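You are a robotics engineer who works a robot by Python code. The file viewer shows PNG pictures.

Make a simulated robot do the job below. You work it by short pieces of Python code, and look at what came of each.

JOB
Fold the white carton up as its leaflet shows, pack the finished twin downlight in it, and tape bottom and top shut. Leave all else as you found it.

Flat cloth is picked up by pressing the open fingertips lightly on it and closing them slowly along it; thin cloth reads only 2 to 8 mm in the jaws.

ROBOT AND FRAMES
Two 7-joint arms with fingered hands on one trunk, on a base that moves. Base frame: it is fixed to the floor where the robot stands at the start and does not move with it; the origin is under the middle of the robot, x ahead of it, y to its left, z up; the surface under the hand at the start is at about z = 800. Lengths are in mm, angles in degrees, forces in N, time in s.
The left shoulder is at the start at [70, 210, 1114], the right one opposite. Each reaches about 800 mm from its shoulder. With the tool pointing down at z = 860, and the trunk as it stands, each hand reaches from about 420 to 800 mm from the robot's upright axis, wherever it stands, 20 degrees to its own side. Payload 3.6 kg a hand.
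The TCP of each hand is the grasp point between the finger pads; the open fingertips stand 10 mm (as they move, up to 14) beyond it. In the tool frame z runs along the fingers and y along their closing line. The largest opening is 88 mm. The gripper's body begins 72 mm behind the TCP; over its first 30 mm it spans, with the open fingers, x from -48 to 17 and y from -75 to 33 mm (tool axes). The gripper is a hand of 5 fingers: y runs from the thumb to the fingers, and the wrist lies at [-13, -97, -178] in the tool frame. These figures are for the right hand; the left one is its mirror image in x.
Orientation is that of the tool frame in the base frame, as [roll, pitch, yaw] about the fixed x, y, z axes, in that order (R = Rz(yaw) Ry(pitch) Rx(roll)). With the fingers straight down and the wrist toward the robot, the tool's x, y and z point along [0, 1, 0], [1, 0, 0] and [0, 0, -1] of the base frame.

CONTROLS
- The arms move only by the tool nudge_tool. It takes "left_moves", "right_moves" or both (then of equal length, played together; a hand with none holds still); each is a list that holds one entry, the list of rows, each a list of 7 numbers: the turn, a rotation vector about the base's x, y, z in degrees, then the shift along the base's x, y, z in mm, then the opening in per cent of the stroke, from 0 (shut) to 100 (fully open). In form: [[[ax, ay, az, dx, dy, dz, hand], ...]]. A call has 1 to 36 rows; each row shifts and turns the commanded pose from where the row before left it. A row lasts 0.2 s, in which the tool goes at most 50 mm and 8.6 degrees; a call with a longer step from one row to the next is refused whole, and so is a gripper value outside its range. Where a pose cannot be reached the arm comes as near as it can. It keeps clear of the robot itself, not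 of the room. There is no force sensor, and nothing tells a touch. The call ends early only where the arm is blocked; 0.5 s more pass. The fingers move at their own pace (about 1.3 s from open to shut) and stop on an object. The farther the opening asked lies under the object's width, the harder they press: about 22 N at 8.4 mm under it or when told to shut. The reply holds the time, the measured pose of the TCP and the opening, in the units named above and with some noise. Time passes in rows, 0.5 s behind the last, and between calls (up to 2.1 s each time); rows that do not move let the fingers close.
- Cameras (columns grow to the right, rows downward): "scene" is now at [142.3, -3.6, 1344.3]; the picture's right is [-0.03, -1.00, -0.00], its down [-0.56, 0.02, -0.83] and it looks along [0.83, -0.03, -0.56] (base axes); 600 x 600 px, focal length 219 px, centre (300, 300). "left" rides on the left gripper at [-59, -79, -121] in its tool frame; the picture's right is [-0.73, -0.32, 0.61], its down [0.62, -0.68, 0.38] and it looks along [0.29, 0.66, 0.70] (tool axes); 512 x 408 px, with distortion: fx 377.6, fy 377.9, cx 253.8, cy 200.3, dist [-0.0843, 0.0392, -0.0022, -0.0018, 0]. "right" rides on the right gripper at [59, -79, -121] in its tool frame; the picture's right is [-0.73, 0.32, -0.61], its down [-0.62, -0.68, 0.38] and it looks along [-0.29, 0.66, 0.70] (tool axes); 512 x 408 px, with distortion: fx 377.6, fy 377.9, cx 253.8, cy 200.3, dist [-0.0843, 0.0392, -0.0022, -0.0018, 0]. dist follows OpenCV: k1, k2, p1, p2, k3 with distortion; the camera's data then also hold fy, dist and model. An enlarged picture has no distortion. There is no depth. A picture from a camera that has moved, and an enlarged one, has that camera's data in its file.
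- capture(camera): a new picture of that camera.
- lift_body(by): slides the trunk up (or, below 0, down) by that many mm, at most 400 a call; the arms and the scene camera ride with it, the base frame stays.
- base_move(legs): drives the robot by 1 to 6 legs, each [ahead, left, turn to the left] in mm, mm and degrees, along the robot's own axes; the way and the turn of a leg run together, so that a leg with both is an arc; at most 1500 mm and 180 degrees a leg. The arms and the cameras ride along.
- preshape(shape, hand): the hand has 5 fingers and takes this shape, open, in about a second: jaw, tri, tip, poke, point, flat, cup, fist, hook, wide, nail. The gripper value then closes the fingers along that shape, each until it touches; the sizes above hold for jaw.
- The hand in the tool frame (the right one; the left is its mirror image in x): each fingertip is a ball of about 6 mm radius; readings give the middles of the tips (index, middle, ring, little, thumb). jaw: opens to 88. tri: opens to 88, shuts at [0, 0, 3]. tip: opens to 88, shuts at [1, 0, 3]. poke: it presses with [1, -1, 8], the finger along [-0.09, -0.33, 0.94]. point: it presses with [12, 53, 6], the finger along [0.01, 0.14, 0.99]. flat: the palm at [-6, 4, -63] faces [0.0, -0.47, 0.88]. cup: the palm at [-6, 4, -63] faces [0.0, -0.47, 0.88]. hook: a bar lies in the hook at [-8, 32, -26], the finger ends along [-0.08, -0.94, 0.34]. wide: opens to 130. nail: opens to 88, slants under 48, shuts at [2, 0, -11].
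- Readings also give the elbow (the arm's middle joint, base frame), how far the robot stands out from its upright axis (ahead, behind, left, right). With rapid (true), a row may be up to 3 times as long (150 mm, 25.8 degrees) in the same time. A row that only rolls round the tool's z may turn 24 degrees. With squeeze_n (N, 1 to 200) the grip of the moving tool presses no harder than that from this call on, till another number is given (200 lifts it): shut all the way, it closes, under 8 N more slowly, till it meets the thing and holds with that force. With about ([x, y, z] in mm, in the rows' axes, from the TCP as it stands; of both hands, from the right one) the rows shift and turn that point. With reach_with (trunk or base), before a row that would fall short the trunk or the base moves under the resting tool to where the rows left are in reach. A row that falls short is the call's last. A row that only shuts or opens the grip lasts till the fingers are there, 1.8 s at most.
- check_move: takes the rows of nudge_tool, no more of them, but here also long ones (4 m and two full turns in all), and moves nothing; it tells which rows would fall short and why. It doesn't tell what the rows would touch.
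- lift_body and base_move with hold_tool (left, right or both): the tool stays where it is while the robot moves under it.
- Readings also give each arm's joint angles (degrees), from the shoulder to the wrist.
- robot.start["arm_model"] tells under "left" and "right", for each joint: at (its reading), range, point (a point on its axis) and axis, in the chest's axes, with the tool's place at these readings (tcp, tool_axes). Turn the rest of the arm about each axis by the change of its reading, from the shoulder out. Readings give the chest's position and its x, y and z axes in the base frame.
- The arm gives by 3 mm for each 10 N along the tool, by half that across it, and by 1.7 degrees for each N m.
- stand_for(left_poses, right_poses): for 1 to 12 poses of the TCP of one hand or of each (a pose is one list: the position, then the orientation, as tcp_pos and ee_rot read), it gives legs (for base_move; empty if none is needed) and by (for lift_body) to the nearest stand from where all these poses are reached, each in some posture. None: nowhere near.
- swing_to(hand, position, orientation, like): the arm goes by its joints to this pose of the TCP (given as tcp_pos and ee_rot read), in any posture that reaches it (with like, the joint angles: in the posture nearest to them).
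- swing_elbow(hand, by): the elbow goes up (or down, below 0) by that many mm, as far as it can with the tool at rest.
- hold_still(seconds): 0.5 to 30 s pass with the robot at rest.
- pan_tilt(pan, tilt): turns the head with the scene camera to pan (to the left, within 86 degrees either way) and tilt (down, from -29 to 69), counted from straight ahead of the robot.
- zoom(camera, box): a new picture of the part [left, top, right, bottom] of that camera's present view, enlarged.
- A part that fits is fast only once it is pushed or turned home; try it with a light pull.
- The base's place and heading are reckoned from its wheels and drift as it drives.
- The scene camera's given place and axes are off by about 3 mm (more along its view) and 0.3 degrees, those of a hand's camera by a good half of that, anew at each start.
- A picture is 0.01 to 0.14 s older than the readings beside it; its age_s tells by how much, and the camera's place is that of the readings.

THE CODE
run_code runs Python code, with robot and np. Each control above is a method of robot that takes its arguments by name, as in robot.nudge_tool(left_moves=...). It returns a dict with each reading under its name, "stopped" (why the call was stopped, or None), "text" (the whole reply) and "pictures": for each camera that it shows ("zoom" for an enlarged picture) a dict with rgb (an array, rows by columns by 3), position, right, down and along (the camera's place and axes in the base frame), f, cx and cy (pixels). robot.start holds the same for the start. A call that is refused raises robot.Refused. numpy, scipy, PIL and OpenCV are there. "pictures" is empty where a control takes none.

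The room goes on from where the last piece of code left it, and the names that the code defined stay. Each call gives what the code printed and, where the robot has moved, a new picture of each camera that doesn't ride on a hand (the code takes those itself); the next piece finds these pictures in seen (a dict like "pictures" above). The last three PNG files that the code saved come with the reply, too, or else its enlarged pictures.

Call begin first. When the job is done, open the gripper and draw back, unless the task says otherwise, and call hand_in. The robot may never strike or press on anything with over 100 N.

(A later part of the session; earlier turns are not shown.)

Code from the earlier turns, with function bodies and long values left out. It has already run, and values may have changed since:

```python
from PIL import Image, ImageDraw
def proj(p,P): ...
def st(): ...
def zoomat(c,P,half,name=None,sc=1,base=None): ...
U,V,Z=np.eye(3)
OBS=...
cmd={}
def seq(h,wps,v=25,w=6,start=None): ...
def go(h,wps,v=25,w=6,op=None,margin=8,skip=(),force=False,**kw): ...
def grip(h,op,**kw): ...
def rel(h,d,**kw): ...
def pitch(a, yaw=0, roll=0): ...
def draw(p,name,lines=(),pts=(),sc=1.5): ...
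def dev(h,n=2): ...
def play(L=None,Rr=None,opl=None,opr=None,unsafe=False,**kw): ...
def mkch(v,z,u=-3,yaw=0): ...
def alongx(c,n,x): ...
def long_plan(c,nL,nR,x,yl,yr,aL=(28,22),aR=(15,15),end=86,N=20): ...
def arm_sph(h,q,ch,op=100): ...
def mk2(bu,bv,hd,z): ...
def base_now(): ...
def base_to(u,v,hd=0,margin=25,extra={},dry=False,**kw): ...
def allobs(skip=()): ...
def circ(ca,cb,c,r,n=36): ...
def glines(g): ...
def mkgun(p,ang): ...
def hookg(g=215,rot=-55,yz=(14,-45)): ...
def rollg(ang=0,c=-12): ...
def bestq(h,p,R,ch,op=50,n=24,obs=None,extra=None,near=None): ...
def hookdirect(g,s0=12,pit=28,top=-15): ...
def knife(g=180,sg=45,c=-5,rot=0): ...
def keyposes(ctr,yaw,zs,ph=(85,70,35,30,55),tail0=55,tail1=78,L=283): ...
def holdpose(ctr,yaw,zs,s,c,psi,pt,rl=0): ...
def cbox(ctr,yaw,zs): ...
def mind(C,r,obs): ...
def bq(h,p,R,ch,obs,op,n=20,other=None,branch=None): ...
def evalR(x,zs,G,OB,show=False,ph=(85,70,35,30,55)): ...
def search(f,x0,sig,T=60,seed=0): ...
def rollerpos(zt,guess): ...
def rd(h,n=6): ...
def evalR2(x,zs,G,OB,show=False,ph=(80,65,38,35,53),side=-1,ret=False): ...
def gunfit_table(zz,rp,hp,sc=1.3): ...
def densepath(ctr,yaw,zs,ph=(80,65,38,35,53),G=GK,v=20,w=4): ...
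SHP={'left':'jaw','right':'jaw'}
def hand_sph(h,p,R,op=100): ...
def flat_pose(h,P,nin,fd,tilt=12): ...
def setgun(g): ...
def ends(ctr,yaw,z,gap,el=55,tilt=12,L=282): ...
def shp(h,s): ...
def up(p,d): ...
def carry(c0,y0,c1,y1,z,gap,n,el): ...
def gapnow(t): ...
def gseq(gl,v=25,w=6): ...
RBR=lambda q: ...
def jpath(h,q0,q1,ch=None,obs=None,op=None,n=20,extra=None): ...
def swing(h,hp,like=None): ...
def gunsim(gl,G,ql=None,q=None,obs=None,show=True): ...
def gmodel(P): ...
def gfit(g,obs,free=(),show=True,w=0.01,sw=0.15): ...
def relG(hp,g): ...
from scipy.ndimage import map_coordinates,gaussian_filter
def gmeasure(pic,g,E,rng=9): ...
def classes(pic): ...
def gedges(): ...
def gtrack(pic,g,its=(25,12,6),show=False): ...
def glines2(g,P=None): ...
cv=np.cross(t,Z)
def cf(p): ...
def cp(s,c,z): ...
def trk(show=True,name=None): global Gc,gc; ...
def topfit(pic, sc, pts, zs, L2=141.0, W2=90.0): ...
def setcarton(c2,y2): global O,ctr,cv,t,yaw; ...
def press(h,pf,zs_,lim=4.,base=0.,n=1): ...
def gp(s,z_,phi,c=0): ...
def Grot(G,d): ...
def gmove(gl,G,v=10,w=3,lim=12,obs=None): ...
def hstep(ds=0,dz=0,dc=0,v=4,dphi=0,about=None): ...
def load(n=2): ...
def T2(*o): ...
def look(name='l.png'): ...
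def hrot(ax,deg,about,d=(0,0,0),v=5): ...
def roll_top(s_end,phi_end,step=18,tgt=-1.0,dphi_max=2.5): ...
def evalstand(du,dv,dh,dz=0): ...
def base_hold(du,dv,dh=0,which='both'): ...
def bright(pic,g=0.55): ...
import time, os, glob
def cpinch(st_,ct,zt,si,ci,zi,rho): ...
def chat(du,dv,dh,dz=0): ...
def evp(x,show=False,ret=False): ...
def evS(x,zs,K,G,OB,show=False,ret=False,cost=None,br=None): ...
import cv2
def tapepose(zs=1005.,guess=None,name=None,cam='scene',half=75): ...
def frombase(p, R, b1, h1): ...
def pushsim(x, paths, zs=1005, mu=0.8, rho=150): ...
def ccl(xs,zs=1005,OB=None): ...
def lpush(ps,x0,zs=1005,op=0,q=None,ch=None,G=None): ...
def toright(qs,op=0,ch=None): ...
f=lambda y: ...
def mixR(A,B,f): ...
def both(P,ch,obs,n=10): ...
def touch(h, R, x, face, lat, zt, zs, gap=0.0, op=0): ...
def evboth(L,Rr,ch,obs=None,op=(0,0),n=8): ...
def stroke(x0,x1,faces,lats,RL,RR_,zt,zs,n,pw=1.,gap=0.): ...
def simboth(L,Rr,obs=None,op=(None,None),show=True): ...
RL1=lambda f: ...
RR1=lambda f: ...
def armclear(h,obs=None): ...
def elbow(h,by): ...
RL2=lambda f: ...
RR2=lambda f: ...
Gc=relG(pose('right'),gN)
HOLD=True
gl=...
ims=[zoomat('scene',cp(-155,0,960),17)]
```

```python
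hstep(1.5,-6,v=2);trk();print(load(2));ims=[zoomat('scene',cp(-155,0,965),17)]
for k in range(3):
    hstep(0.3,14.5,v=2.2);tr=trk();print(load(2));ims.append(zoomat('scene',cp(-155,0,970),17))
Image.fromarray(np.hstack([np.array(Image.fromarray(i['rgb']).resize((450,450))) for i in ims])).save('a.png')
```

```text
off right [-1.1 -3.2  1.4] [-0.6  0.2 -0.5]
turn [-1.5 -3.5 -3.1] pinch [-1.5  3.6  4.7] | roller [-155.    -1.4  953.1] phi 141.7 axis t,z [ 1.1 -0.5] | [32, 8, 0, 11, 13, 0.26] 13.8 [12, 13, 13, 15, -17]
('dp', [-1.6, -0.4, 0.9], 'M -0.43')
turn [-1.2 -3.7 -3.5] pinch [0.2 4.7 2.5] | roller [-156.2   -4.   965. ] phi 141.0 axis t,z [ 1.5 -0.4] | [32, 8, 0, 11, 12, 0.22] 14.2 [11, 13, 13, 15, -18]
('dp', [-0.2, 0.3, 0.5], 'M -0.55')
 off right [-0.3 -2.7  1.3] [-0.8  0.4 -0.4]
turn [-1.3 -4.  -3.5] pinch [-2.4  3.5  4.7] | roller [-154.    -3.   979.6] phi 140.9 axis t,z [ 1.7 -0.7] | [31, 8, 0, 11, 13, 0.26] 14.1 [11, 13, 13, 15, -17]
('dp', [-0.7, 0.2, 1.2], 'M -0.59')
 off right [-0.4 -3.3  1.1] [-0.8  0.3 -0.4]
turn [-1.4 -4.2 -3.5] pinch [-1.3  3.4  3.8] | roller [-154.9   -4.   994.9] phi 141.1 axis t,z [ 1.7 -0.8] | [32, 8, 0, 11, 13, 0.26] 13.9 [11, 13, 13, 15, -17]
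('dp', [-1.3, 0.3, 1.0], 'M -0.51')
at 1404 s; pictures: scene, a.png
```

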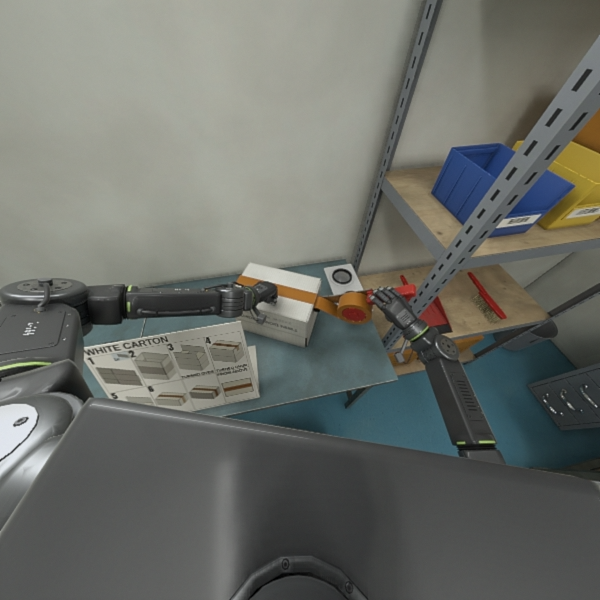

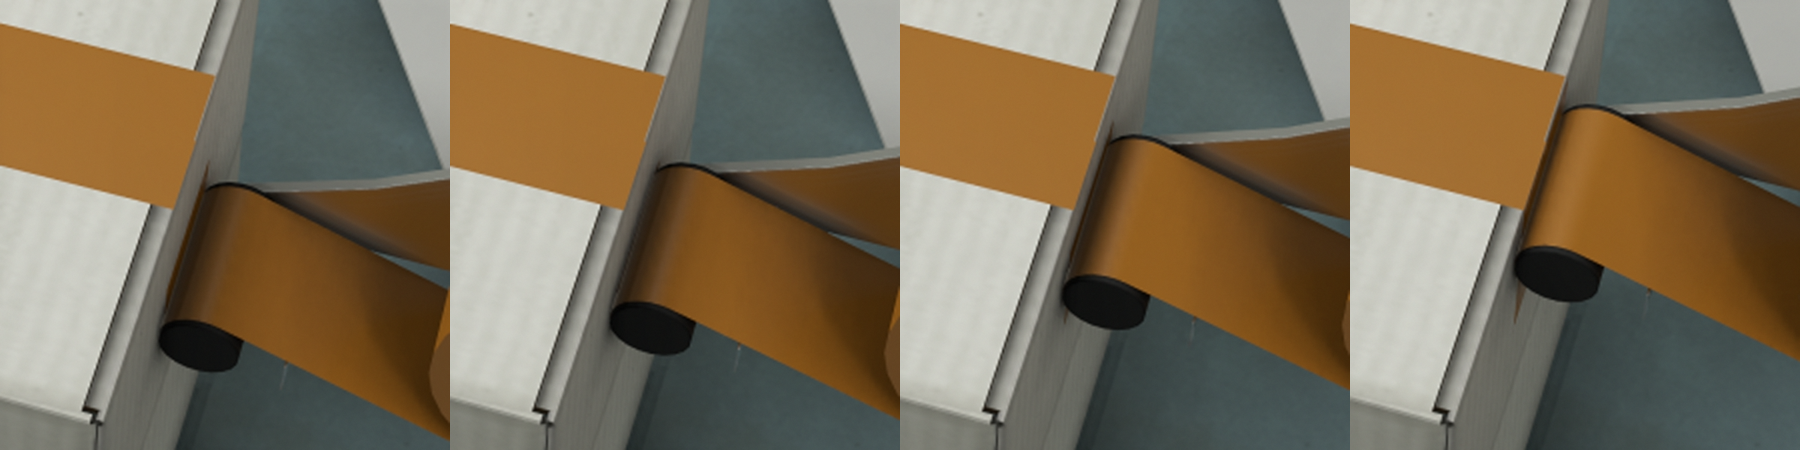

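```python
hstep(0,2.5,v=2.5);hstep(-13,-8,v=3);trk()
gmove([gp(-163,1008,130),gp(-157,1026,100),gp(-134,1027,72)],Gc,v=8,w=2.5,obs=OBS);trk();d0=dev('right',3)
gmove([gp(-134,1021,72)],Gc,v=4,w=2.5,obs=OBS);trk()
for k in range(5):
    hstep(1.,-2.);trk();l=load();print(l)
    if l[1][2]>1.5 or float(l[2][2:])<-0.25: break
zoomat('scene',cp(-125,0,1000),30,'a.png',1.2)
```

```text
off right [-0.2 -3.2  1.4] [-0.7  0.4 -0.4]
turn [-8.2 -3.1  0.9] pinch [-1.   1.6  1. ] | roller [-156.5   -0.7 1007.1] phi 146.6 axis t,z [-2.4 -5.9] | [34, 8, 0, 10, 15, 0.25] 14.4 [13, 14, 13, 14, -14]
 q [70, 16, -71, 103, 43, -76, -31] to left (97, 'gun', 'k1', 35) {'shelf': (43, 'held', 0)}
turn [-4.6 -1.9  6. ] pinch [-0.8  3.2  0.4] | roller [-117.6    0.7 1026.9] phi 77.4 axis t,z [3.8 0.1] | [34, 8, 0, 11, 16, 0.23] 14.5 [15, 14, 12, 12, -14]
 q [76, 14, -78, 100, 44, -79, -25] to left (88, 'gun', 'pip1', 0) {}
turn [-5.  -2.2  7. ] pinch [-1.   2.3 -0.4] | roller [-129.6    0.3 1020.9] phi 73.2 axis t,z [-0.5 -0.1] | [34, 8, 0, 11, 16, 0.21] 14.1 [16, 14, 13, 10, -14]
turn [-5.2 -2.1  6.6] pinch [-0.1  1.6  1.1] | roller [-128.9    0.7 1021.1] phi 72.7 axis t,z [-0.5  0.1] | [34, 8, 0, 11, 16, 0.26] 14.1 [16, 14, 13, 11, -14]
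('dp', [-0.9, -0.3, 1.7], 'M -0.17')
at 1425 s; pictures: scene, a.png
```

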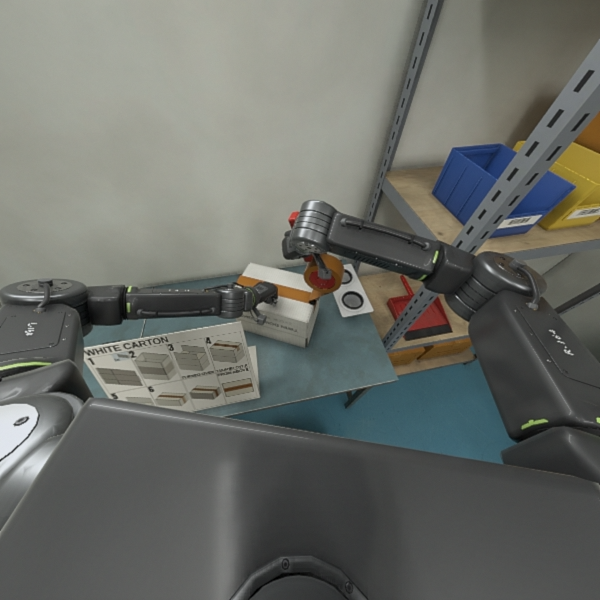

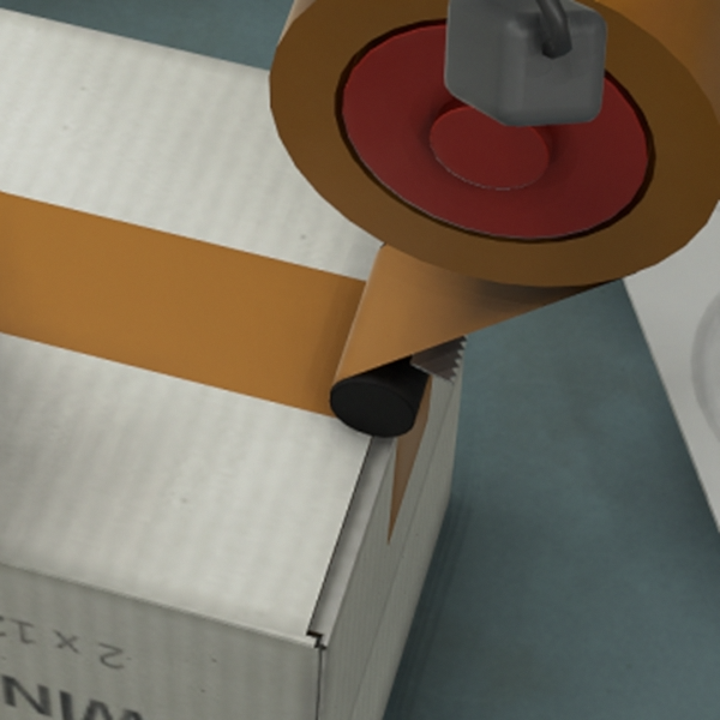

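```python
hstep(14,-1,v=3);trk();print(load());hstep(14,-0.5,v=3);trk();print(load())
hstep(-6,12,v=3);trk()
gmove([gp(-100,1032,95),gp(-90,1030,120)],Gc,v=8,w=2.5,obs=OBS);trk()
gmove([gp(-84,1026,138)],Gc,v=6,w=2,obs=OBS);trk()
ims=[zoomat('scene',cp(-100,0,1005),20)]
print(hrot(cv,6,gc[0],d=(2,0,-1),v=4));trk();ims.append(zoomat('scene',cp(-100,0,1005),20))
Image.fromarray(np.hstack([i['rgb'] for i in ims])).save('a.png')
```

```text
turn [-3.6 -2.4  5.5] pinch [1.3 4.1 1.2] | roller [-118.8    0.7 1020.9] phi 71.6 axis t,z [ 0.8 -0.5] | [34, 8, 0, 11, 16, 0.27] 14.2 [14, 14, 14, 12, -15]
('dp', [0.5, 1.0, -0.2], 'M -0.17')
 off right [1.7 0.7 1.9] [-0.3 -0.2  0.1]
turn [-4.  -2.5  5. ] pinch [-1.6  2.3  0.9] | roller [-106.6    0.6 1018.8] phi 70.9 axis t,z [ 0.5 -0.4] | [34, 8, 0, 11, 16, 0.29] 14.2 [14, 14, 13, 12, -15]
('dp', [0.6, 0.8, 1.3], 'M -0.29')
 off right [1.7 0.1 2.5] [ 0.1 -0.3 -0.1]
turn [-4.1 -2.8  6.5] pinch [-1.6  2.8 -0.5] | roller [-108.    -2.3 1030.9] phi 72.7 axis t,z [ 0.1 -0.9] | [34, 8, 0, 11, 16, 0.24] 14.2 [14, 14, 13, 12, -15]
 q [52, 50, -72, 118, 14, -22, 6] to left (57, 'gun', 'pip1', 18) {}
turn [-4.4 -4.1  3.6] pinch [-1.   2.9  3.3] | roller [ -97.9    0.6 1027. ] phi 117.1 axis t,z [ 0.2 -1.2] | [34, 8, 0, 11, 16, 0.23] 13.9 [14, 14, 13, 12, -15]
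 off right [ 2.4 -0.3  2.1] [-0.3  0.1 -0.1]
 q [17, 44, -44, 108, 0, 7, 8] to left (53, 'gun', 'pip1', 9) {}
turn [-3.6 -4.3  2.4] pinch [-1.7  2.7  2.7] | roller [ -85.3    1.4 1023.4] phi 136.4 axis t,z [0.4 0.5] | [34, 8, 0, 11, 15, 0.25] 13.5 [13, 13, 12, 12, -16]
((53, 'gun', 'pip1', 1), (38, 4))
turn [-4.3 -4.6  3.1] pinch [-1.3  2.5  3.3] | roller [ -81.8   -0.4 1025. ] phi 143.4 axis t,z [ 0.2 -0.3] | [34, 8, 0, 11, 15, 0.24] 13.4 [13, 12, 12, 11, -16]
at 1443 s; pictures: scene, a.png
```

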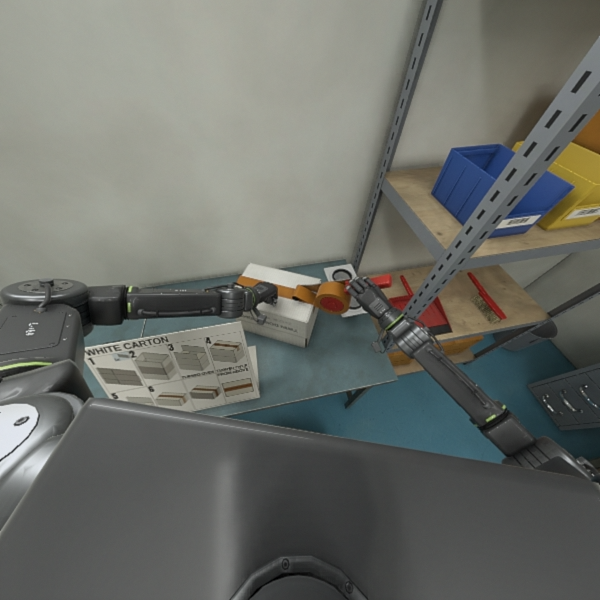

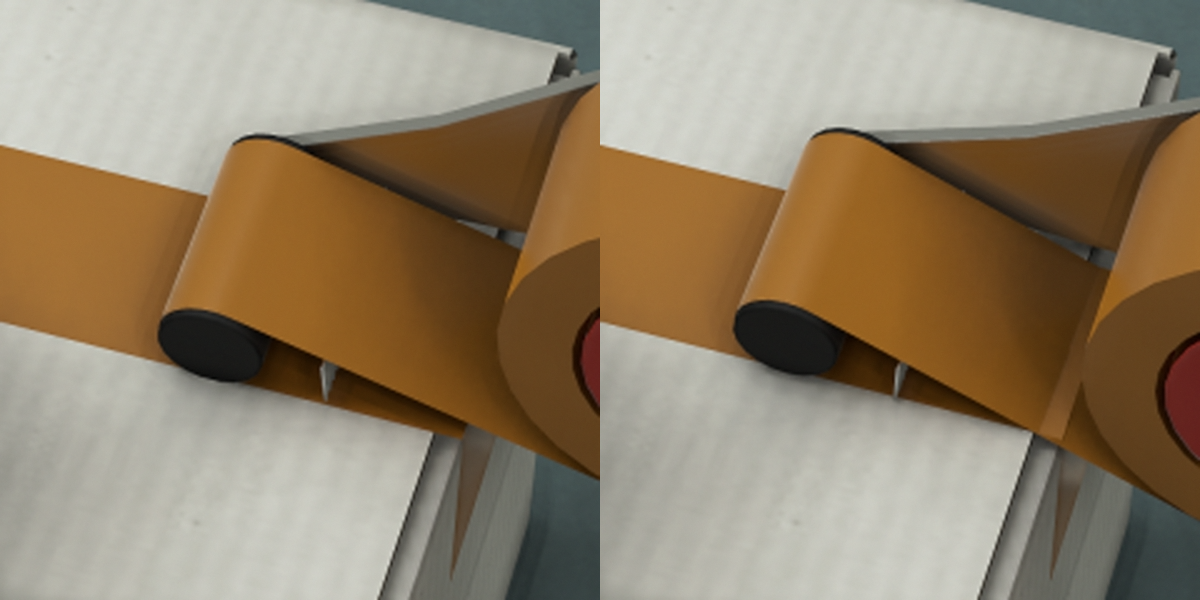

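```python
print(hrot(cv,-8,gc[0],d=(0,0,28),v=6));trk();zoomat('scene',cp(-100,0,1015),22,'a.png',1.3)
```

```text
((48, 'gun', 'pip1', 3), (32, 4))
turn [-4.5 -4.2  2.1] pinch [-0.9  4.   2.2] | roller [ -84.4    0.2 1049.1] phi 134.6 axis t,z [-0.5 -0.2] | [34, 8, 0, 11, 15, 0.17] 13.4 [13, 12, 12, 12, -16]
at 1445 s; pictures: scene, a.png
```

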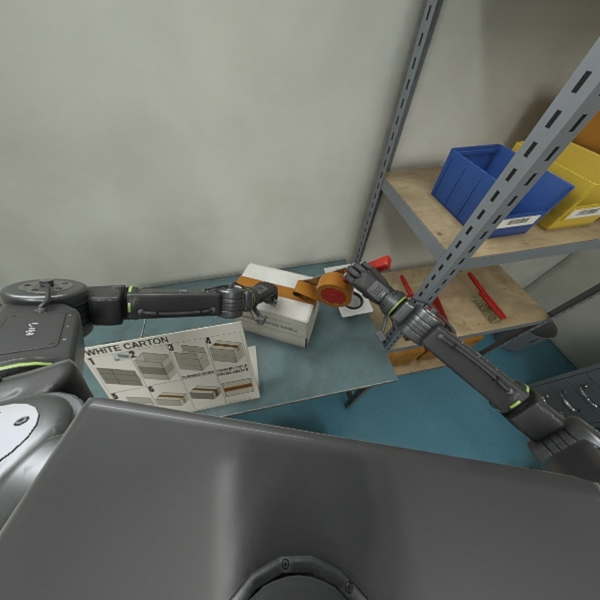

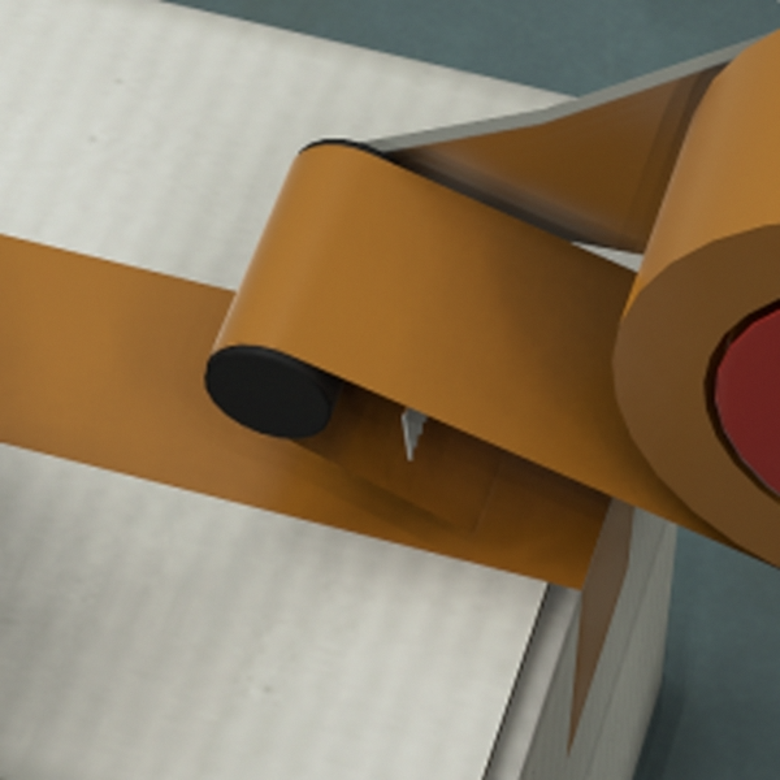

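```python
gmove([gp(-84,1027,148)],Gc,v=6,w=2,obs=OBS);trk();ims=[zoomat('scene',cp(-100,0,1005),18)]
hstep(0,-3);trk();ims.append(zoomat('scene',cp(-100,0,1005),18))
hstep(0,20);trk();ims.append(zoomat('scene',cp(-100,0,1010),18))
Image.fromarray(np.hstack([i['rgb'] for i in ims])).save('a.png')
```

```text
q [9, 36, -36, 97, 0, 25, 7] to left (50, 'gun', 'pip1', 1) {}
turn [-5.6 -4.4  2.8] pinch [-2.5  2.2  3.5] | roller [ -80.7    2.6 1030.8] phi 148.6 axis t,z [-0.4 -0.8] | [34, 8, 0, 11, 15, 0.25] 13.5 [13, 12, 12, 12, -16]
turn [-5.5 -4.6  3.5] pinch [-1.2  1.5  3.9] | roller [ -80.     2.3 1032.1] phi 149.4 axis t,z [-0.3 -0.7] | [34, 8, 0, 11, 15, 0.22] 13.5 [13, 12, 12, 10, -16]
 off right [2.6 0.8 0.1] [-0.   0.1 -0.1]
turn [-5.6 -3.6  2.2] pinch [-2.   3.4  3.2] | roller [ -80.7    5.8 1044.2] phi 148.1 axis t,z [-1.2 -0.7] | [34, 8, 0, 11, 15, 0.21] 13.4 [13, 12, 12, 12, -16]
at 1450 s; pictures: scene, a.png
```

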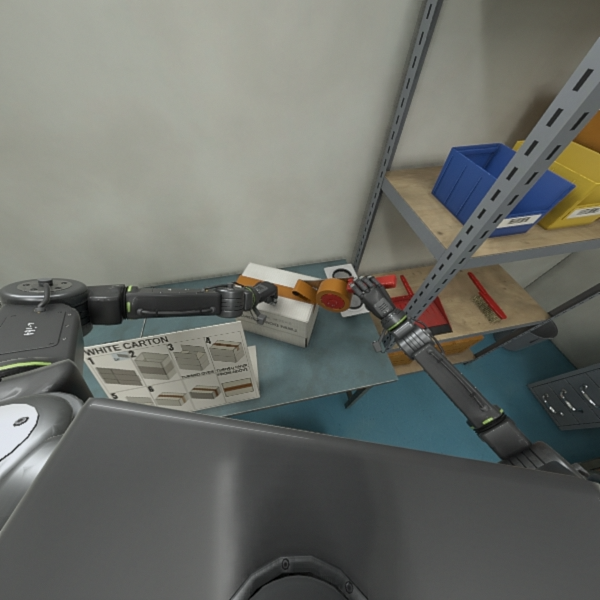

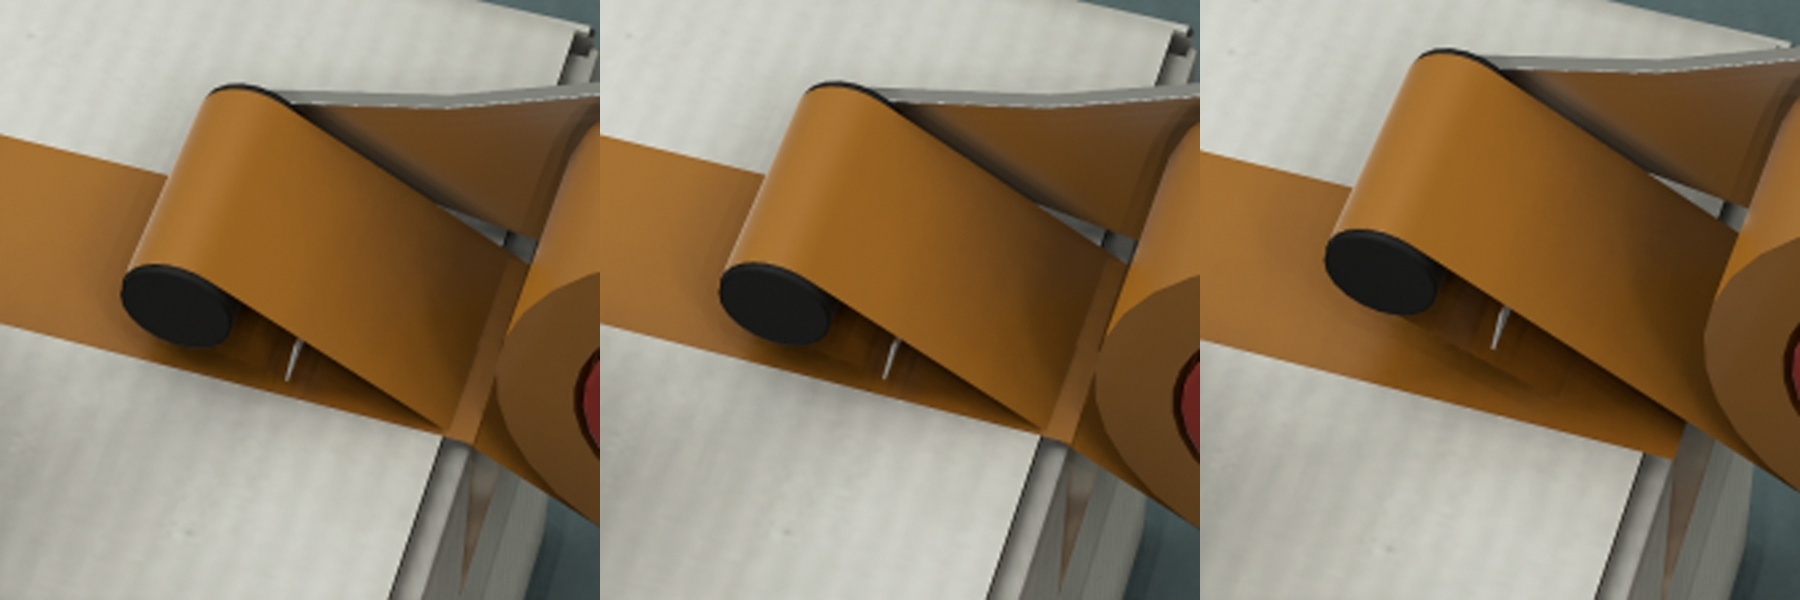

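```python
gmove([gp(-95,1029,149)],Gc,v=5,w=2,obs=OBS);trk();ims=[zoomat('scene',cp(-110,0,1005),18)]
hstep(0,-5,v=2.5);trk();ims.append(zoomat('scene',cp(-110,0,1005),18))
hstep(4,1,v=2);trk();hstep(0,22);trk();ims.append(zoomat('scene',cp(-110,0,1010),18))
Image.fromarray(np.hstack([i['rgb'] for i in ims])).save('a.png')
```

```text
off right [ 2.1 -1.3  0.8] [0.1 0.  0.2]
 q [8, 38, -36, 96, 0, 29, 8] to left (52, 'gun', 'pip1', 0) {}
turn [-6.  -3.4  1.8] pinch [-2.1  1.8  2.5] | roller [ -94.5    1.8 1030.3] phi 148.8 axis t,z [-0.2 -0.3] | [34, 8, 0, 11, 15, 0.25] 13.4 [13, 12, 12, 12, -16]
 off right [1.8 1.7 1.7] [0.1 0.  0.1]
turn [-5.8 -3.6  2.7] pinch [-1.5  3.6  4.1] | roller [ -92.5    1.3 1027.7] phi 149.6 axis t,z [ 0.  -0.2] | [34, 8, 0, 11, 15, 0.2] 13.4 [13, 12, 12, 12, -16]
 off right [3.  0.1 1.8] [0.1 0.  0.1]
turn [-5.8 -3.8  2.4] pinch [-2.1  4.   1.6] | roller [ -89.5    0.3 1026.9] phi 149.3 axis t,z [ 0.1 -0.3] | [34, 8, 0, 11, 15, 0.23] 13.4 [13, 12, 12, 12, -16]
 off right [2.4 0.3 1. ] [0.1 0.  0.2]
turn [-6.2 -3.3  1.4] pinch [-1.9  3.6  2.8] | roller [ -90.5    2.4 1046. ] phi 148.4 axis t,z [-0.4 -0.4] | [34, 8, 0, 11, 15, 0.21] 13.4 [14, 13, 12, 12, -16]
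at 1455 s; pictures: scene, a.png
```

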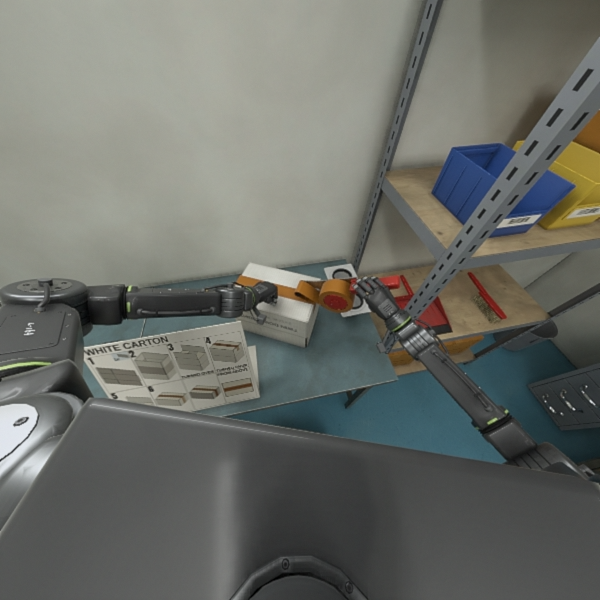

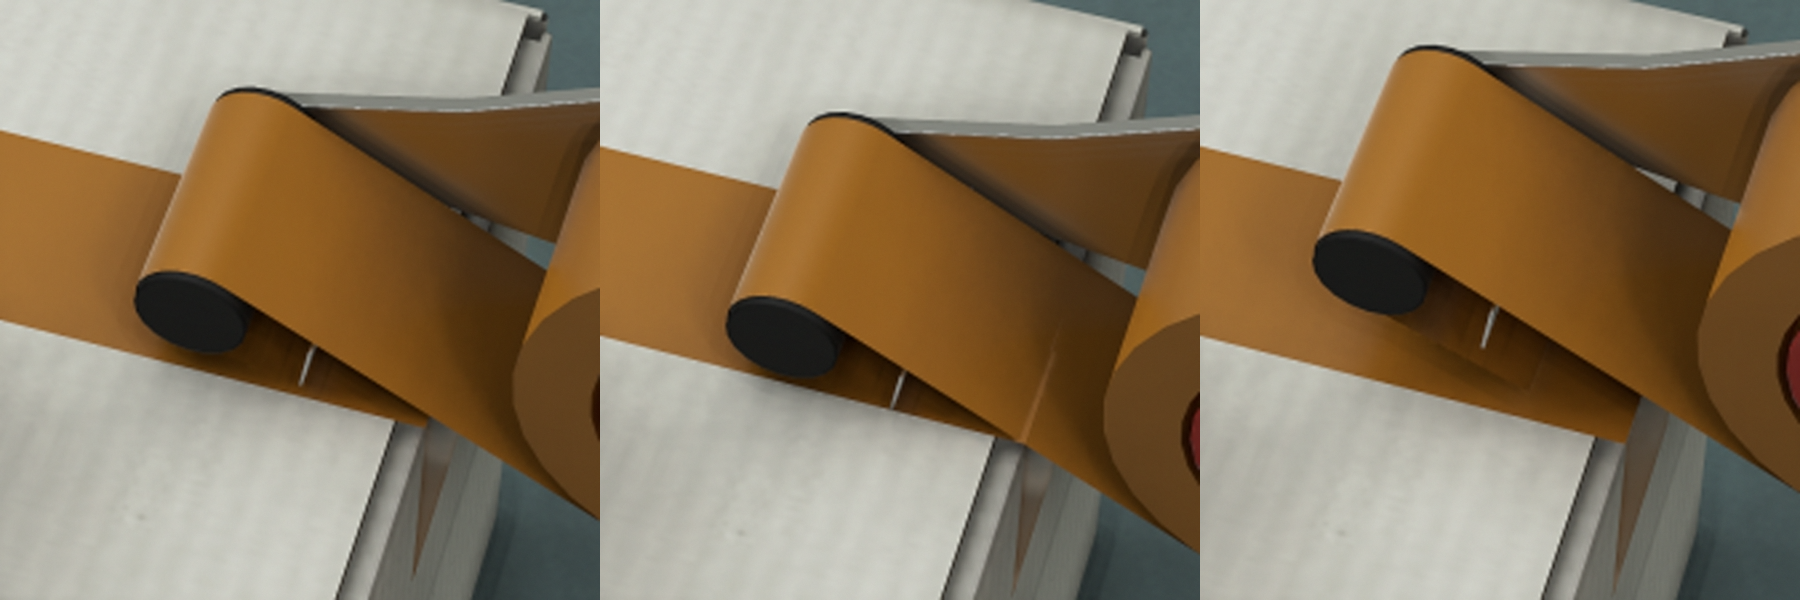

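```python
gmove([gp(-105,1030,149)],Gc,v=5,w=2,obs=OBS);trk();ims=[]
hstep(0,-5,v=2.5);trk();ims.append(zoomat('scene',cp(-115,0,1005),18))
hstep(0,-4,v=2.5);trk();ims.append(zoomat('scene',cp(-115,0,1005),18))
hstep(0,28);trk();ims.append(zoomat('scene',cp(-115,0,1010),18))
Image.fromarray(np.hstack([i['rgb'] for i in ims])).save('a.png')
```

```text
q [8, 39, -35, 95, 1, 31, 9] to left (60, 'gun', 'pip1', 0) {}
turn [-6.2 -3.2  1.1] pinch [-1.1  2.4  3.3] | roller [-104.3    2.1 1031.3] phi 148.9 axis t,z [-0.2 -0. ] | [34, 8, 0, 11, 15, 0.28] 13.4 [14, 13, 12, 12, -16]
turn [-6.2 -3.2  1.6] pinch [-1.3  2.1  3.8] | roller [-103.7    2.6 1027.6] phi 149.2 axis t,z [-0.3 -0. ] | [34, 8, 0, 11, 15, 0.27] 13.4 [14, 13, 12, 12, -16]
turn [-6.2 -3.2  2.5] pinch [-2.5  1.3  1.6] | roller [-101.4    1.2 1027.6] phi 150.5 axis t,z [-0.2 -0. ] | [34, 8, 0, 11, 15, 0.29] 13.5 [14, 13, 12, 11, -16]
turn [-6.1 -3.6  0.8] pinch [-1.4  2.9  3.8] | roller [-105.2    2.3 1049.6] phi 148.4 axis t,z [-0.1 -0.1] | [33, 8, 0, 11, 14, 0.21] 13.4 [14, 14, 13, 12, -16]
at 1460 s; pictures: scene, a.png
```

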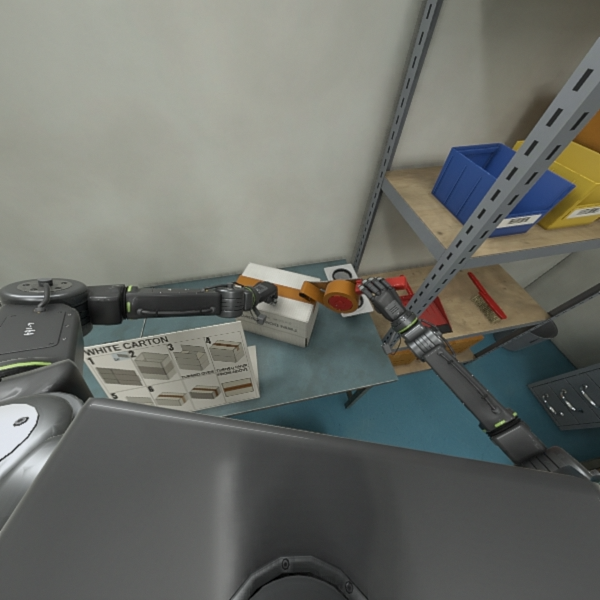

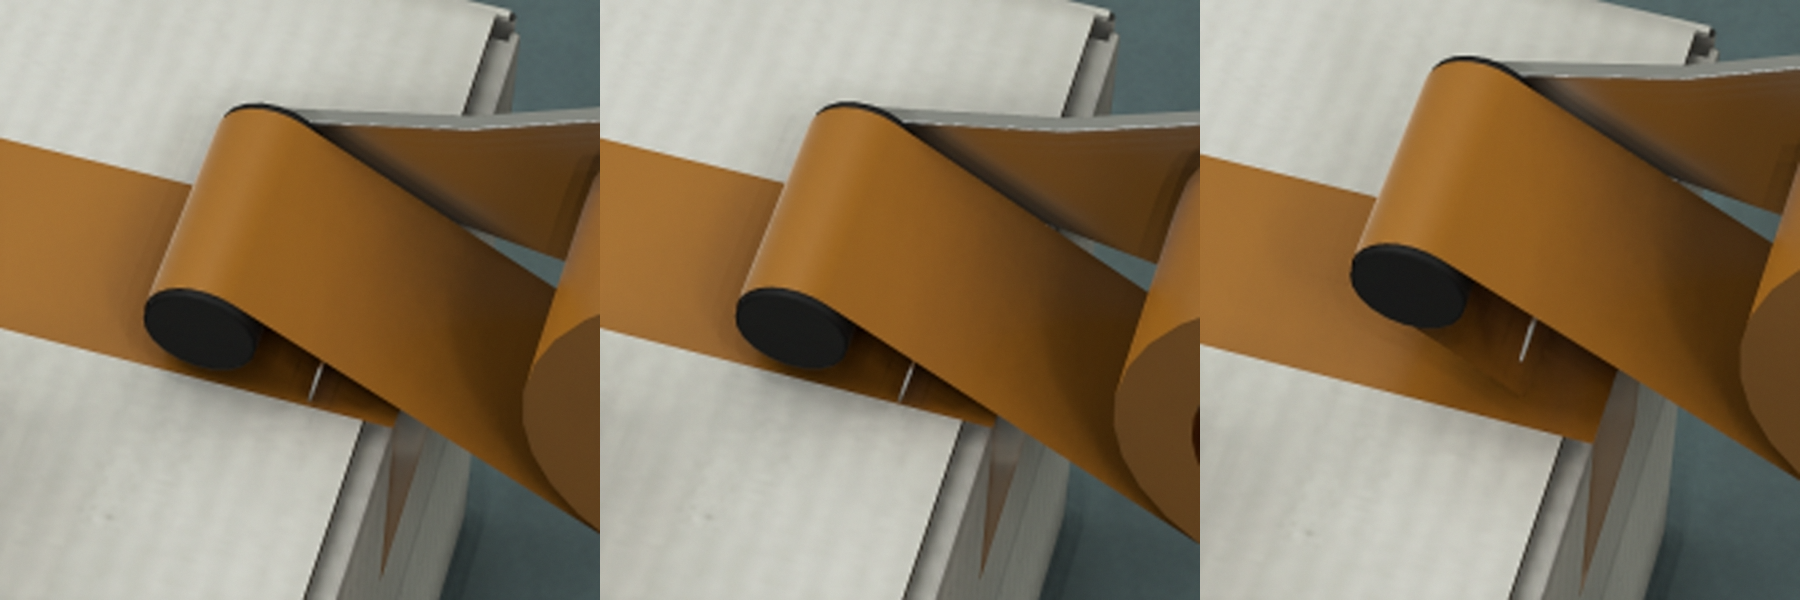

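```python
gmove([gp(-104,1028,146)],Gc,v=5,w=2,obs=OBS);trk();ims=[]
for k in range(3):
    hstep(-2,-5.5,v=2.5);tr=trk()
    if tr[2]>7: break
ims.append(zoomat('scene',cp(-115,0,1005),18))
hstep(4,38);trk();ims.append(zoomat('scene',cp(-115,0,1010),18))
Image.fromarray(np.hstack([i['rgb'] for i in ims])).save('a.png')
```

```text
q [9, 40, -36, 98, 0, 28, 9] to left (69, 'gun', 'pip1', 1) {}
turn [-6.4 -3.5  1.2] pinch [-2.1  3.7  1.6] | roller [-102.1    0.5 1029.3] phi 146.5 axis t,z [-0.2  0. ] | [34, 8, 0, 11, 15, 0.21] 13.4 [14, 14, 12, 13, -16]
turn [-6.4 -3.4  1.5] pinch [-2.8  1.9  3.4] | roller [-103.     0.8 1027.5] phi 147.0 axis t,z [-0.1  0. ] | [34, 8, 0, 11, 15, 0.24] 13.4 [14, 14, 12, 13, -16]
turn [-5.6 -3.7  3.7] pinch [-2.9  0.7  4.5] | roller [-100.7    0.9 1028.5] phi 149.1 axis t,z [0.4 0.5] | [34, 8, 0, 11, 15, 0.22] 13.9 [13, 13, 12, 11, -16]
 off right [ 1.7 -0.6  1.8] [ 0.2 -0.2 -0. ]
turn [-6.2 -3.4  5.6] pinch [-4.2  0.9  1.9] | roller [-100.4   -0.1 1028.4] phi 151.1 axis t,z [0.  0.1] | [34, 8, 0, 11, 15, 0.21] 14.0 [14, 13, 12, 10, -16]
turn [-5.5 -4.5  0.9] pinch [-2.7  1.6  2.9] | roller [-102.3   -3.3 1050.5] phi 146.0 axis t,z [1.2 0.1] | [33, 8, 0, 10, 14, 0.26] 14.0 [13, 14, 13, 13, -16]
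at 1467 s; pictures: scene, a.png
```

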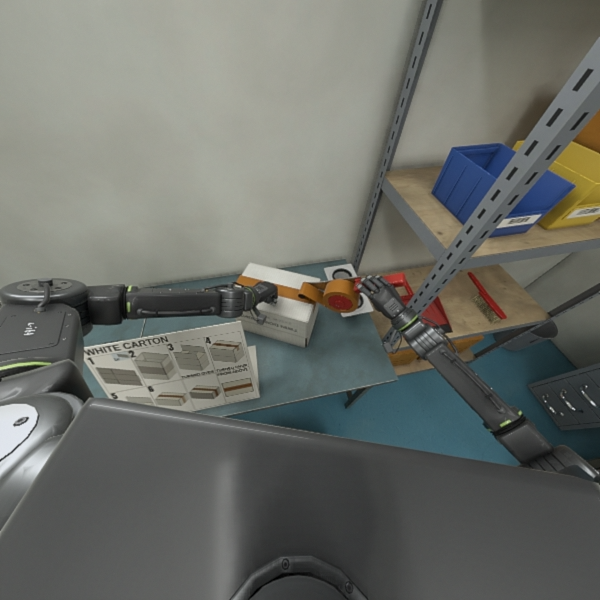

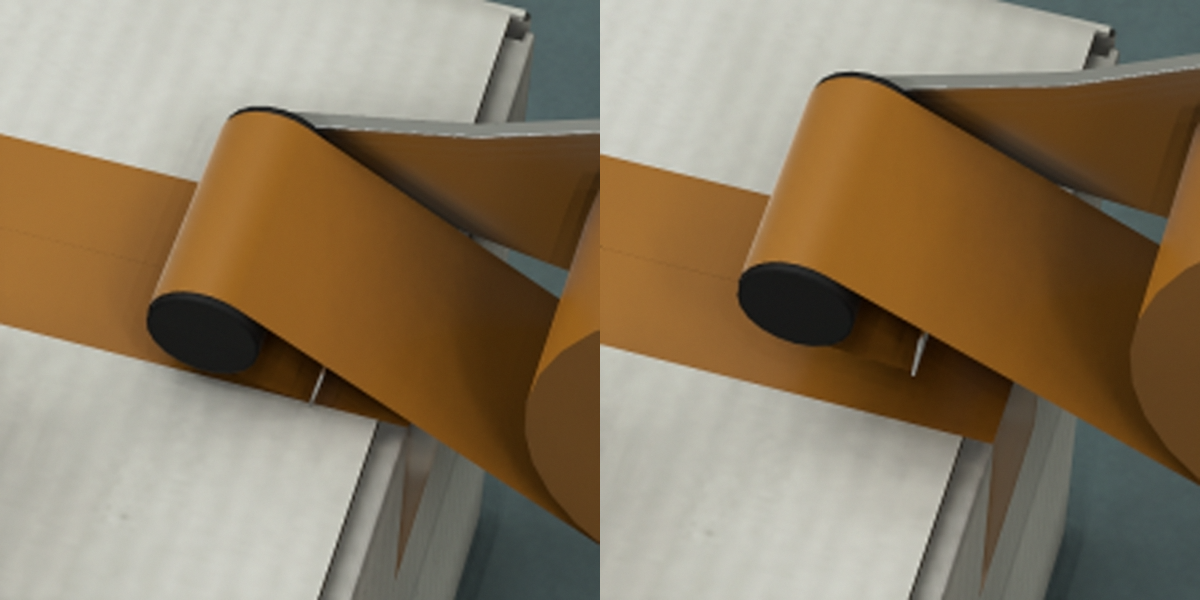

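```python
src='''
def putdown(gT,via,ob=None):
    global HOLD
    ob=ob or allobs();obn={k:v for k,v in ob.items() if k!='table'};cn=np.array([[0,0,29.5],[175,72,29.5],[175,17,29.5]])
    gmove(via,Gc,v=15,w=3,obs=ob);trk()
    gmove([(gT[0]+[0,0,18],gT[1])],Gc,v=8,w=3,obs=obn);trk()
    gmove([(gT[0]+[0,0,4],gT[1])],Gc,v=4,w=2,obs=obn);trk();zz=(gc[0]+cn@gc[1].T)[:,2];print(zz.round(1))
    play(None,seq('right',[(cmd['right'][0]-np.clip(zz.mean()-799.5,2,6)*Z,None)],2));trk()
    grip('right',25);grip('right',52);trk()
    play(None,seq('right',[(cmd['right'][0]+[0,0,20],None)],5));play(None,seq('right',[(cmd['right'][0]+[-15,0,70],None)],15));HOLD=False
def gunauto(g0,name=None):
    # pose of the lying gun from the scene camera: red hub and black roller end
    p=zoomat('scene',g0[0]+g0[1]@[60,30,0],45);im=gaussian_filter(p['rgb'].astype(float),(1,1,0))+3;out=[]
    for P,z_,rad,m in((g0[0]+g0[1]@[0,0,0],854.5,11.7,(im.max(2)<62)&(im[...,0]/im[...,2]<1.35)&(im[...,0]/im[...,2]>0.8)),(g0[0]+g0[1]@[103,60,0],854.,35.,(im[...,0]/im[...,1]>1.7)&(im[...,2]/im[...,1]>0.7))):
        g=np.arange(-70,70,.5);UU,VV=np.meshgrid(g,g,indexing='ij');X=np.c_[P[0]+UU.ravel(),P[1]+VV.ravel(),np.full(UU.size,z_)];uv=proj(p,X)
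        M=map_coordinates(m.astype(float),[uv[:,1]-.5,uv[:,0]-.5],order=1).reshape(UU.shape).astype(np.float32)
        k=np.arange(-rad-3,rad+3.01,.5);D=np.hypot(*np.meshgrid(k,k));K=((D<=rad)*1.-(D>rad+.5)*(D<rad+3)*1.5).astype(np.float32)
        F=cv2.filter2D(M,-1,K)/(K>0).sum();F[np.hypot(UU,VV)>35]=-1;i=np.unravel_index(F.argmax(),F.shape);out.append((np.array([P[0]+UU[i],P[1]+VV[i]]),F[i]))
    d=out[1][0]-out[0][0];ang=np.degrees(np.arctan2(d[1],d[0]))+30.2;g=mkgun(np.r_[out[0][0],829],ang)
    print('gun',g[0].round(1),round(ang,1),'dist %.1f'%np.linalg.norm(d),'fit %.2f %.2f'%(out[0][1],out[1][1]))
    if name: draw(p,name,glines2(g),sc=1.2)
    return g
'''
open('lib13.py','a').write(src);exec(src)
rel('left',[0,0,20],v=6)
go('left',[(cmd['left'][0]+[10,20,70],None),(np.array([520,60,1160.]),pitch(25,-25,0))],v=25)
gT=mkgun((310,-185,829),-87);g1=gp(-160,1085,125,-100)
putdown(gT,[gp(-120,1085,130,-10),g1,(np.array([300,-240,1040.]),mixR(g1[1],gT[1],0.15)),(np.array([290,-220,930.]),mixR(g1[1],gT[1],0.35)),(np.array([300,-195,880.]),mixR(g1[1],gT[1],0.8))])
st();gN=gunauto(gT,'a.png');setgun(gN);x1=tapepose(name='b.png')
```

```text
off left [ 2.1  0.  -1.6] [ 0.1 -0.1  0.1]
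 off left [ 1.6 -0.7 -1.9] [-0.1  0.2 -0.1]
 q [33, 52, -84, 93, 26, 7, 52] to left (311, 'gun', 'i', 0) {'cADb': (36, 'held', 0), 'cDC': (43, 'held', 0), 'cDCb': (41, 'held', 0), 'cBCb': (37, 'held', 0)}
turn [-6.9  1.5  2.7] pinch [2.6 4.8 0.1] | roller [-134.1 -164.1  866.3] phi 159.1 axis t,z [ -9.1 -53.1] | [34, 8, 0, 11, 14, 0.24] 13.9 [14, 14, 13, 12, -15]
 q [43, 36, -108, 62, 28, 32, 80] to left (414, 'gun', 'cam', 0) {}
turn [-6.5  1.4  2.5] pinch [ 2.6  5.3 -2.1] | roller [-116.1 -173.2  848.4] phi 179.7 axis t,z [ -0.2 -57.3] | [34, 8, 0, 11, 14, 0.2] 14.0 [14, 14, 13, 12, -15]
 q [41, 33, -107, 56, 28, 34, 80] to left (419, 'gun', 'th', 0) {}
turn [-6.5  1.3  2.5] pinch [ 2.1  5.7 -1.7] | roller [-114.8 -172.9  832.8] phi 179.9 axis t,z [ -0.2 -57.3] | [34, 8, 0, 11, 14, 0.27] 13.9 [14, 14, 13, 12, -15]
[803.3 803.8 803.7]
 off right [1.7 0.8 1.8] [ 0.   0.2 -0.1]
turn [-7.5  1.   3. ] pinch [ 4.5  5.4 -3.6] | roller [-115.3 -169.   832.6] phi -179.6 axis t,z [ -0.3 -57.3] | [34, 8, 0, 11, 14, 0.21] 14.0 [14, 14, 13, 12, -15]
turn [-7.5  0.4  3. ] pinch [ 3.   6.2 -3. ] | roller [-116.2 -170.8  831.9] phi -179.4 axis t,z [ -0.1 -57.3] | [34, 8, 0, 11, 11, 0.28] 45.6 [29, 29, 29, 31, -30]
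left T [ 521.3   59.  1157.8] y [0.82, -0.38, 0.42] z [0.38, -0.18, -0.91] open 0.3 jaw q [72, 92, -95, 121, 12, -24, 76] elb [ 182.2  333.1 1382.6]
right T [ 274.6 -362.9  921.2] y [0.99, 0.09, 0.11] z [0.0, 0.75, -0.66] open 45.6 jaw q [48, 49, -106, 86, 27, 20, 79] elb [  12.2 -605.4 1240.3]
base T [ -69.6 -132.6] -18.8 chest z 1392.7 t 1492.1
gun [ 312. -176.  829.] -85.8 dist 119.6 fit 0.90 0.95
tape pose [ 514.7 -164.7  -28. ] fill 0.93 s [-142.4  141.6] c [-22.5  22.5]
at 1492 s; pictures: scene, a.png, b.png
```

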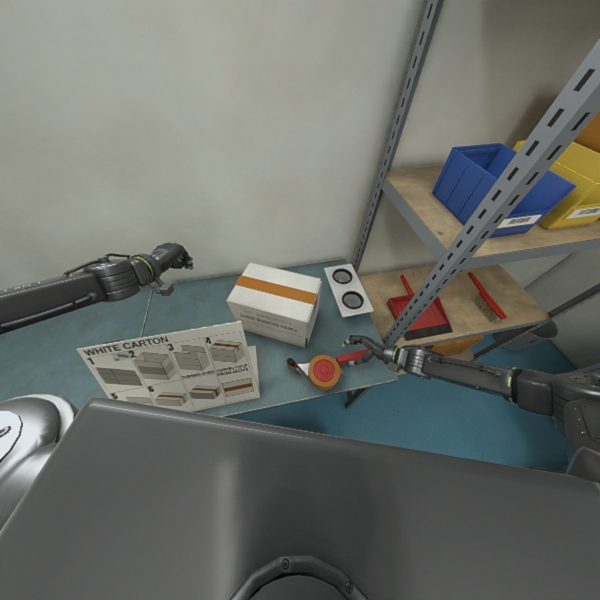

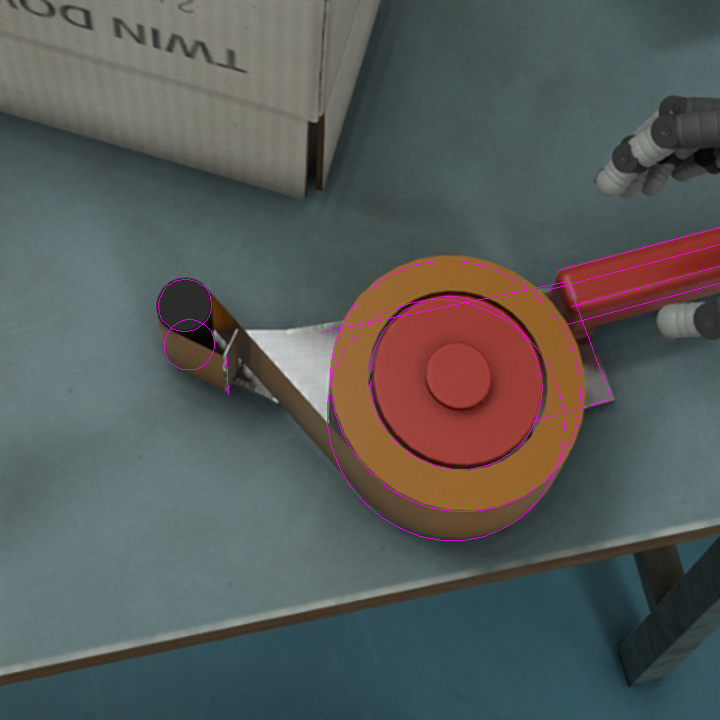

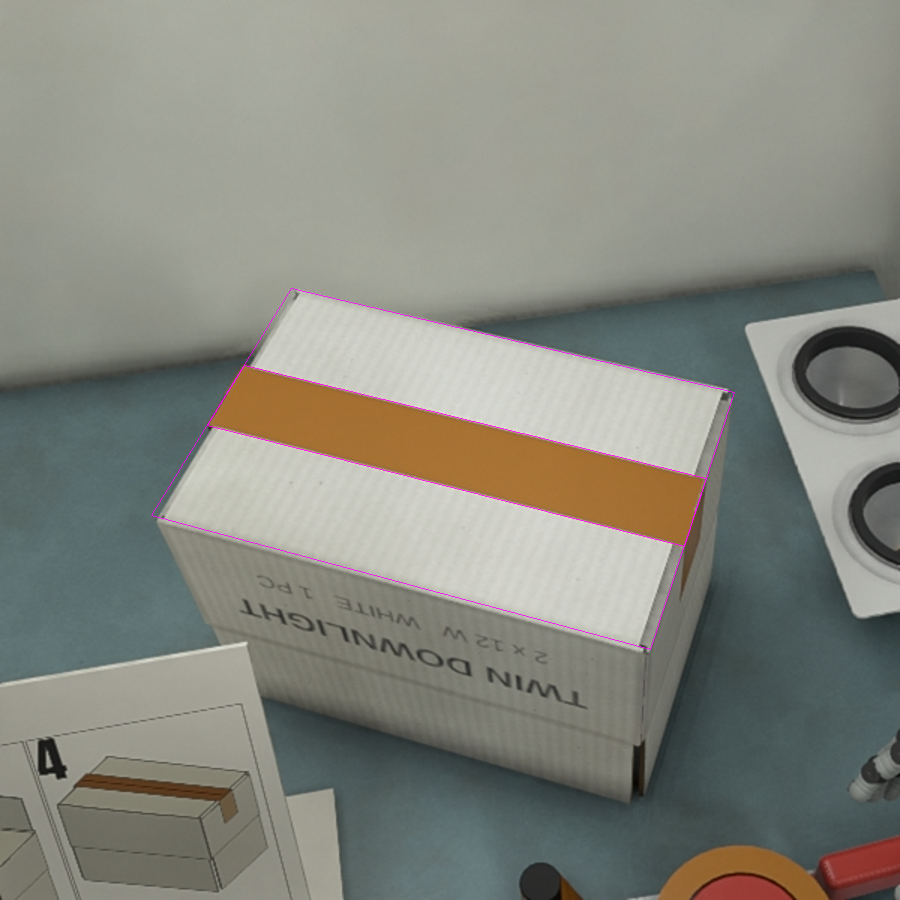

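```python
setcarton(x1[:2],x1[2])
SHP['left']=SHP['right']='flat'
def arm1(h,P,ch,obs,n=8):
    C,r,nm=hand_sph(h,*P,100);d=mind(C,r,obs)
    if d[0]<0: return (round(d[0]),d[1][:4])
    b=bq(h,*P,ch,obs,100,n=n);return min((round(b[0]),b[1][:4]),(round(d[0]),d[1][:4]))
t0=time.time()
for c_,yw,b,zc in(((540,-190),-15,(20,-140,-10),1390),((560,-200),-10,(60,-140,-10),1300),((600,-200),0,(80,-150,0),1300),((515,-165),-28,(0,-60,-20),1350)):
    ch=mk2(*b,zc);print(c_,yw,b,zc)
    for el in(15,30,45,60,90,105,120,135):
        P=ends(c_,yw,940,0,el,12,284);print('   ',el,arm1('left',P[0],ch,OBS),arm1('right',P[1],ch,OBS))
SHP['left']=SHP['right']='jaw';print(time.time()-t0)
```

```text
(540, -190) -15 (20, -140, -10) 1390
    15 (-19, 'brac') (58, 'dl')
    30 (-14, 'leaf') (64, 'dl')
    45 (23, 'leaf') (67, 'dl')
    60 (76, 'leaf') (69, 'dl')
    90 (60, 'j6') (18, 'j6')
    105 (12, 'j3') (5, 'j2')
    120 (-99, 'none') (2, 'j6')
    135 (-1, 'wall') (-99, 'none')
(560, -200) -10 (60, -140, -10) 1300
    15 (-21, 'brac') (43, 'dl')
    30 (-18, 'leaf') (50, 'dl')
    45 (18, 'leaf') (56, 'dl')
    60 (68, 'leaf') (45, 'shel')
    90 (68, 'j6') (-35, 'shel')
    105 (28, 'j6') (-14, 'shel')
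    120 (-99, 'none') (10, 'j6')
    135 (-3, 'wall') (-99, 'none')
(600, -200) 0 (80, -150, 0) 1300
    15 (-21, 'brac') (34, 'dl')
    30 (-25, 'leaf') (42, 'dl')
    45 (5, 'j5') (9, 'shel')
    60 (56, 'leaf') (-15, 'shel')
    90 (68, 'j6') (-74, 'shel')
    105 (30, 'j6') (-36, 'shel')
    120 (-99, 'none') (-99, 'none')
    135 (-7, 'wall') (-7, 'wall')
(515, -165) -28 (0, -60, -20) 1350
    15 (-24, 'leaf') (75, 'roll')
    30 (11, 'leaf') (80, 'j4')
    45 (56, 'leaf') (70, 'j4')
    60 (101, 'leaf') (58, 'j6')
    90 (42, 'j6') (71, 'shel')
    105 (8, 'j3') (55, 'shel')
    120 (-99, 'none') (28, 'j3')
    135 (-17, 'wall') (-99, 'none')
1.2265002727508545
at 1492 s; pictures: none, as the robot has not moved
```

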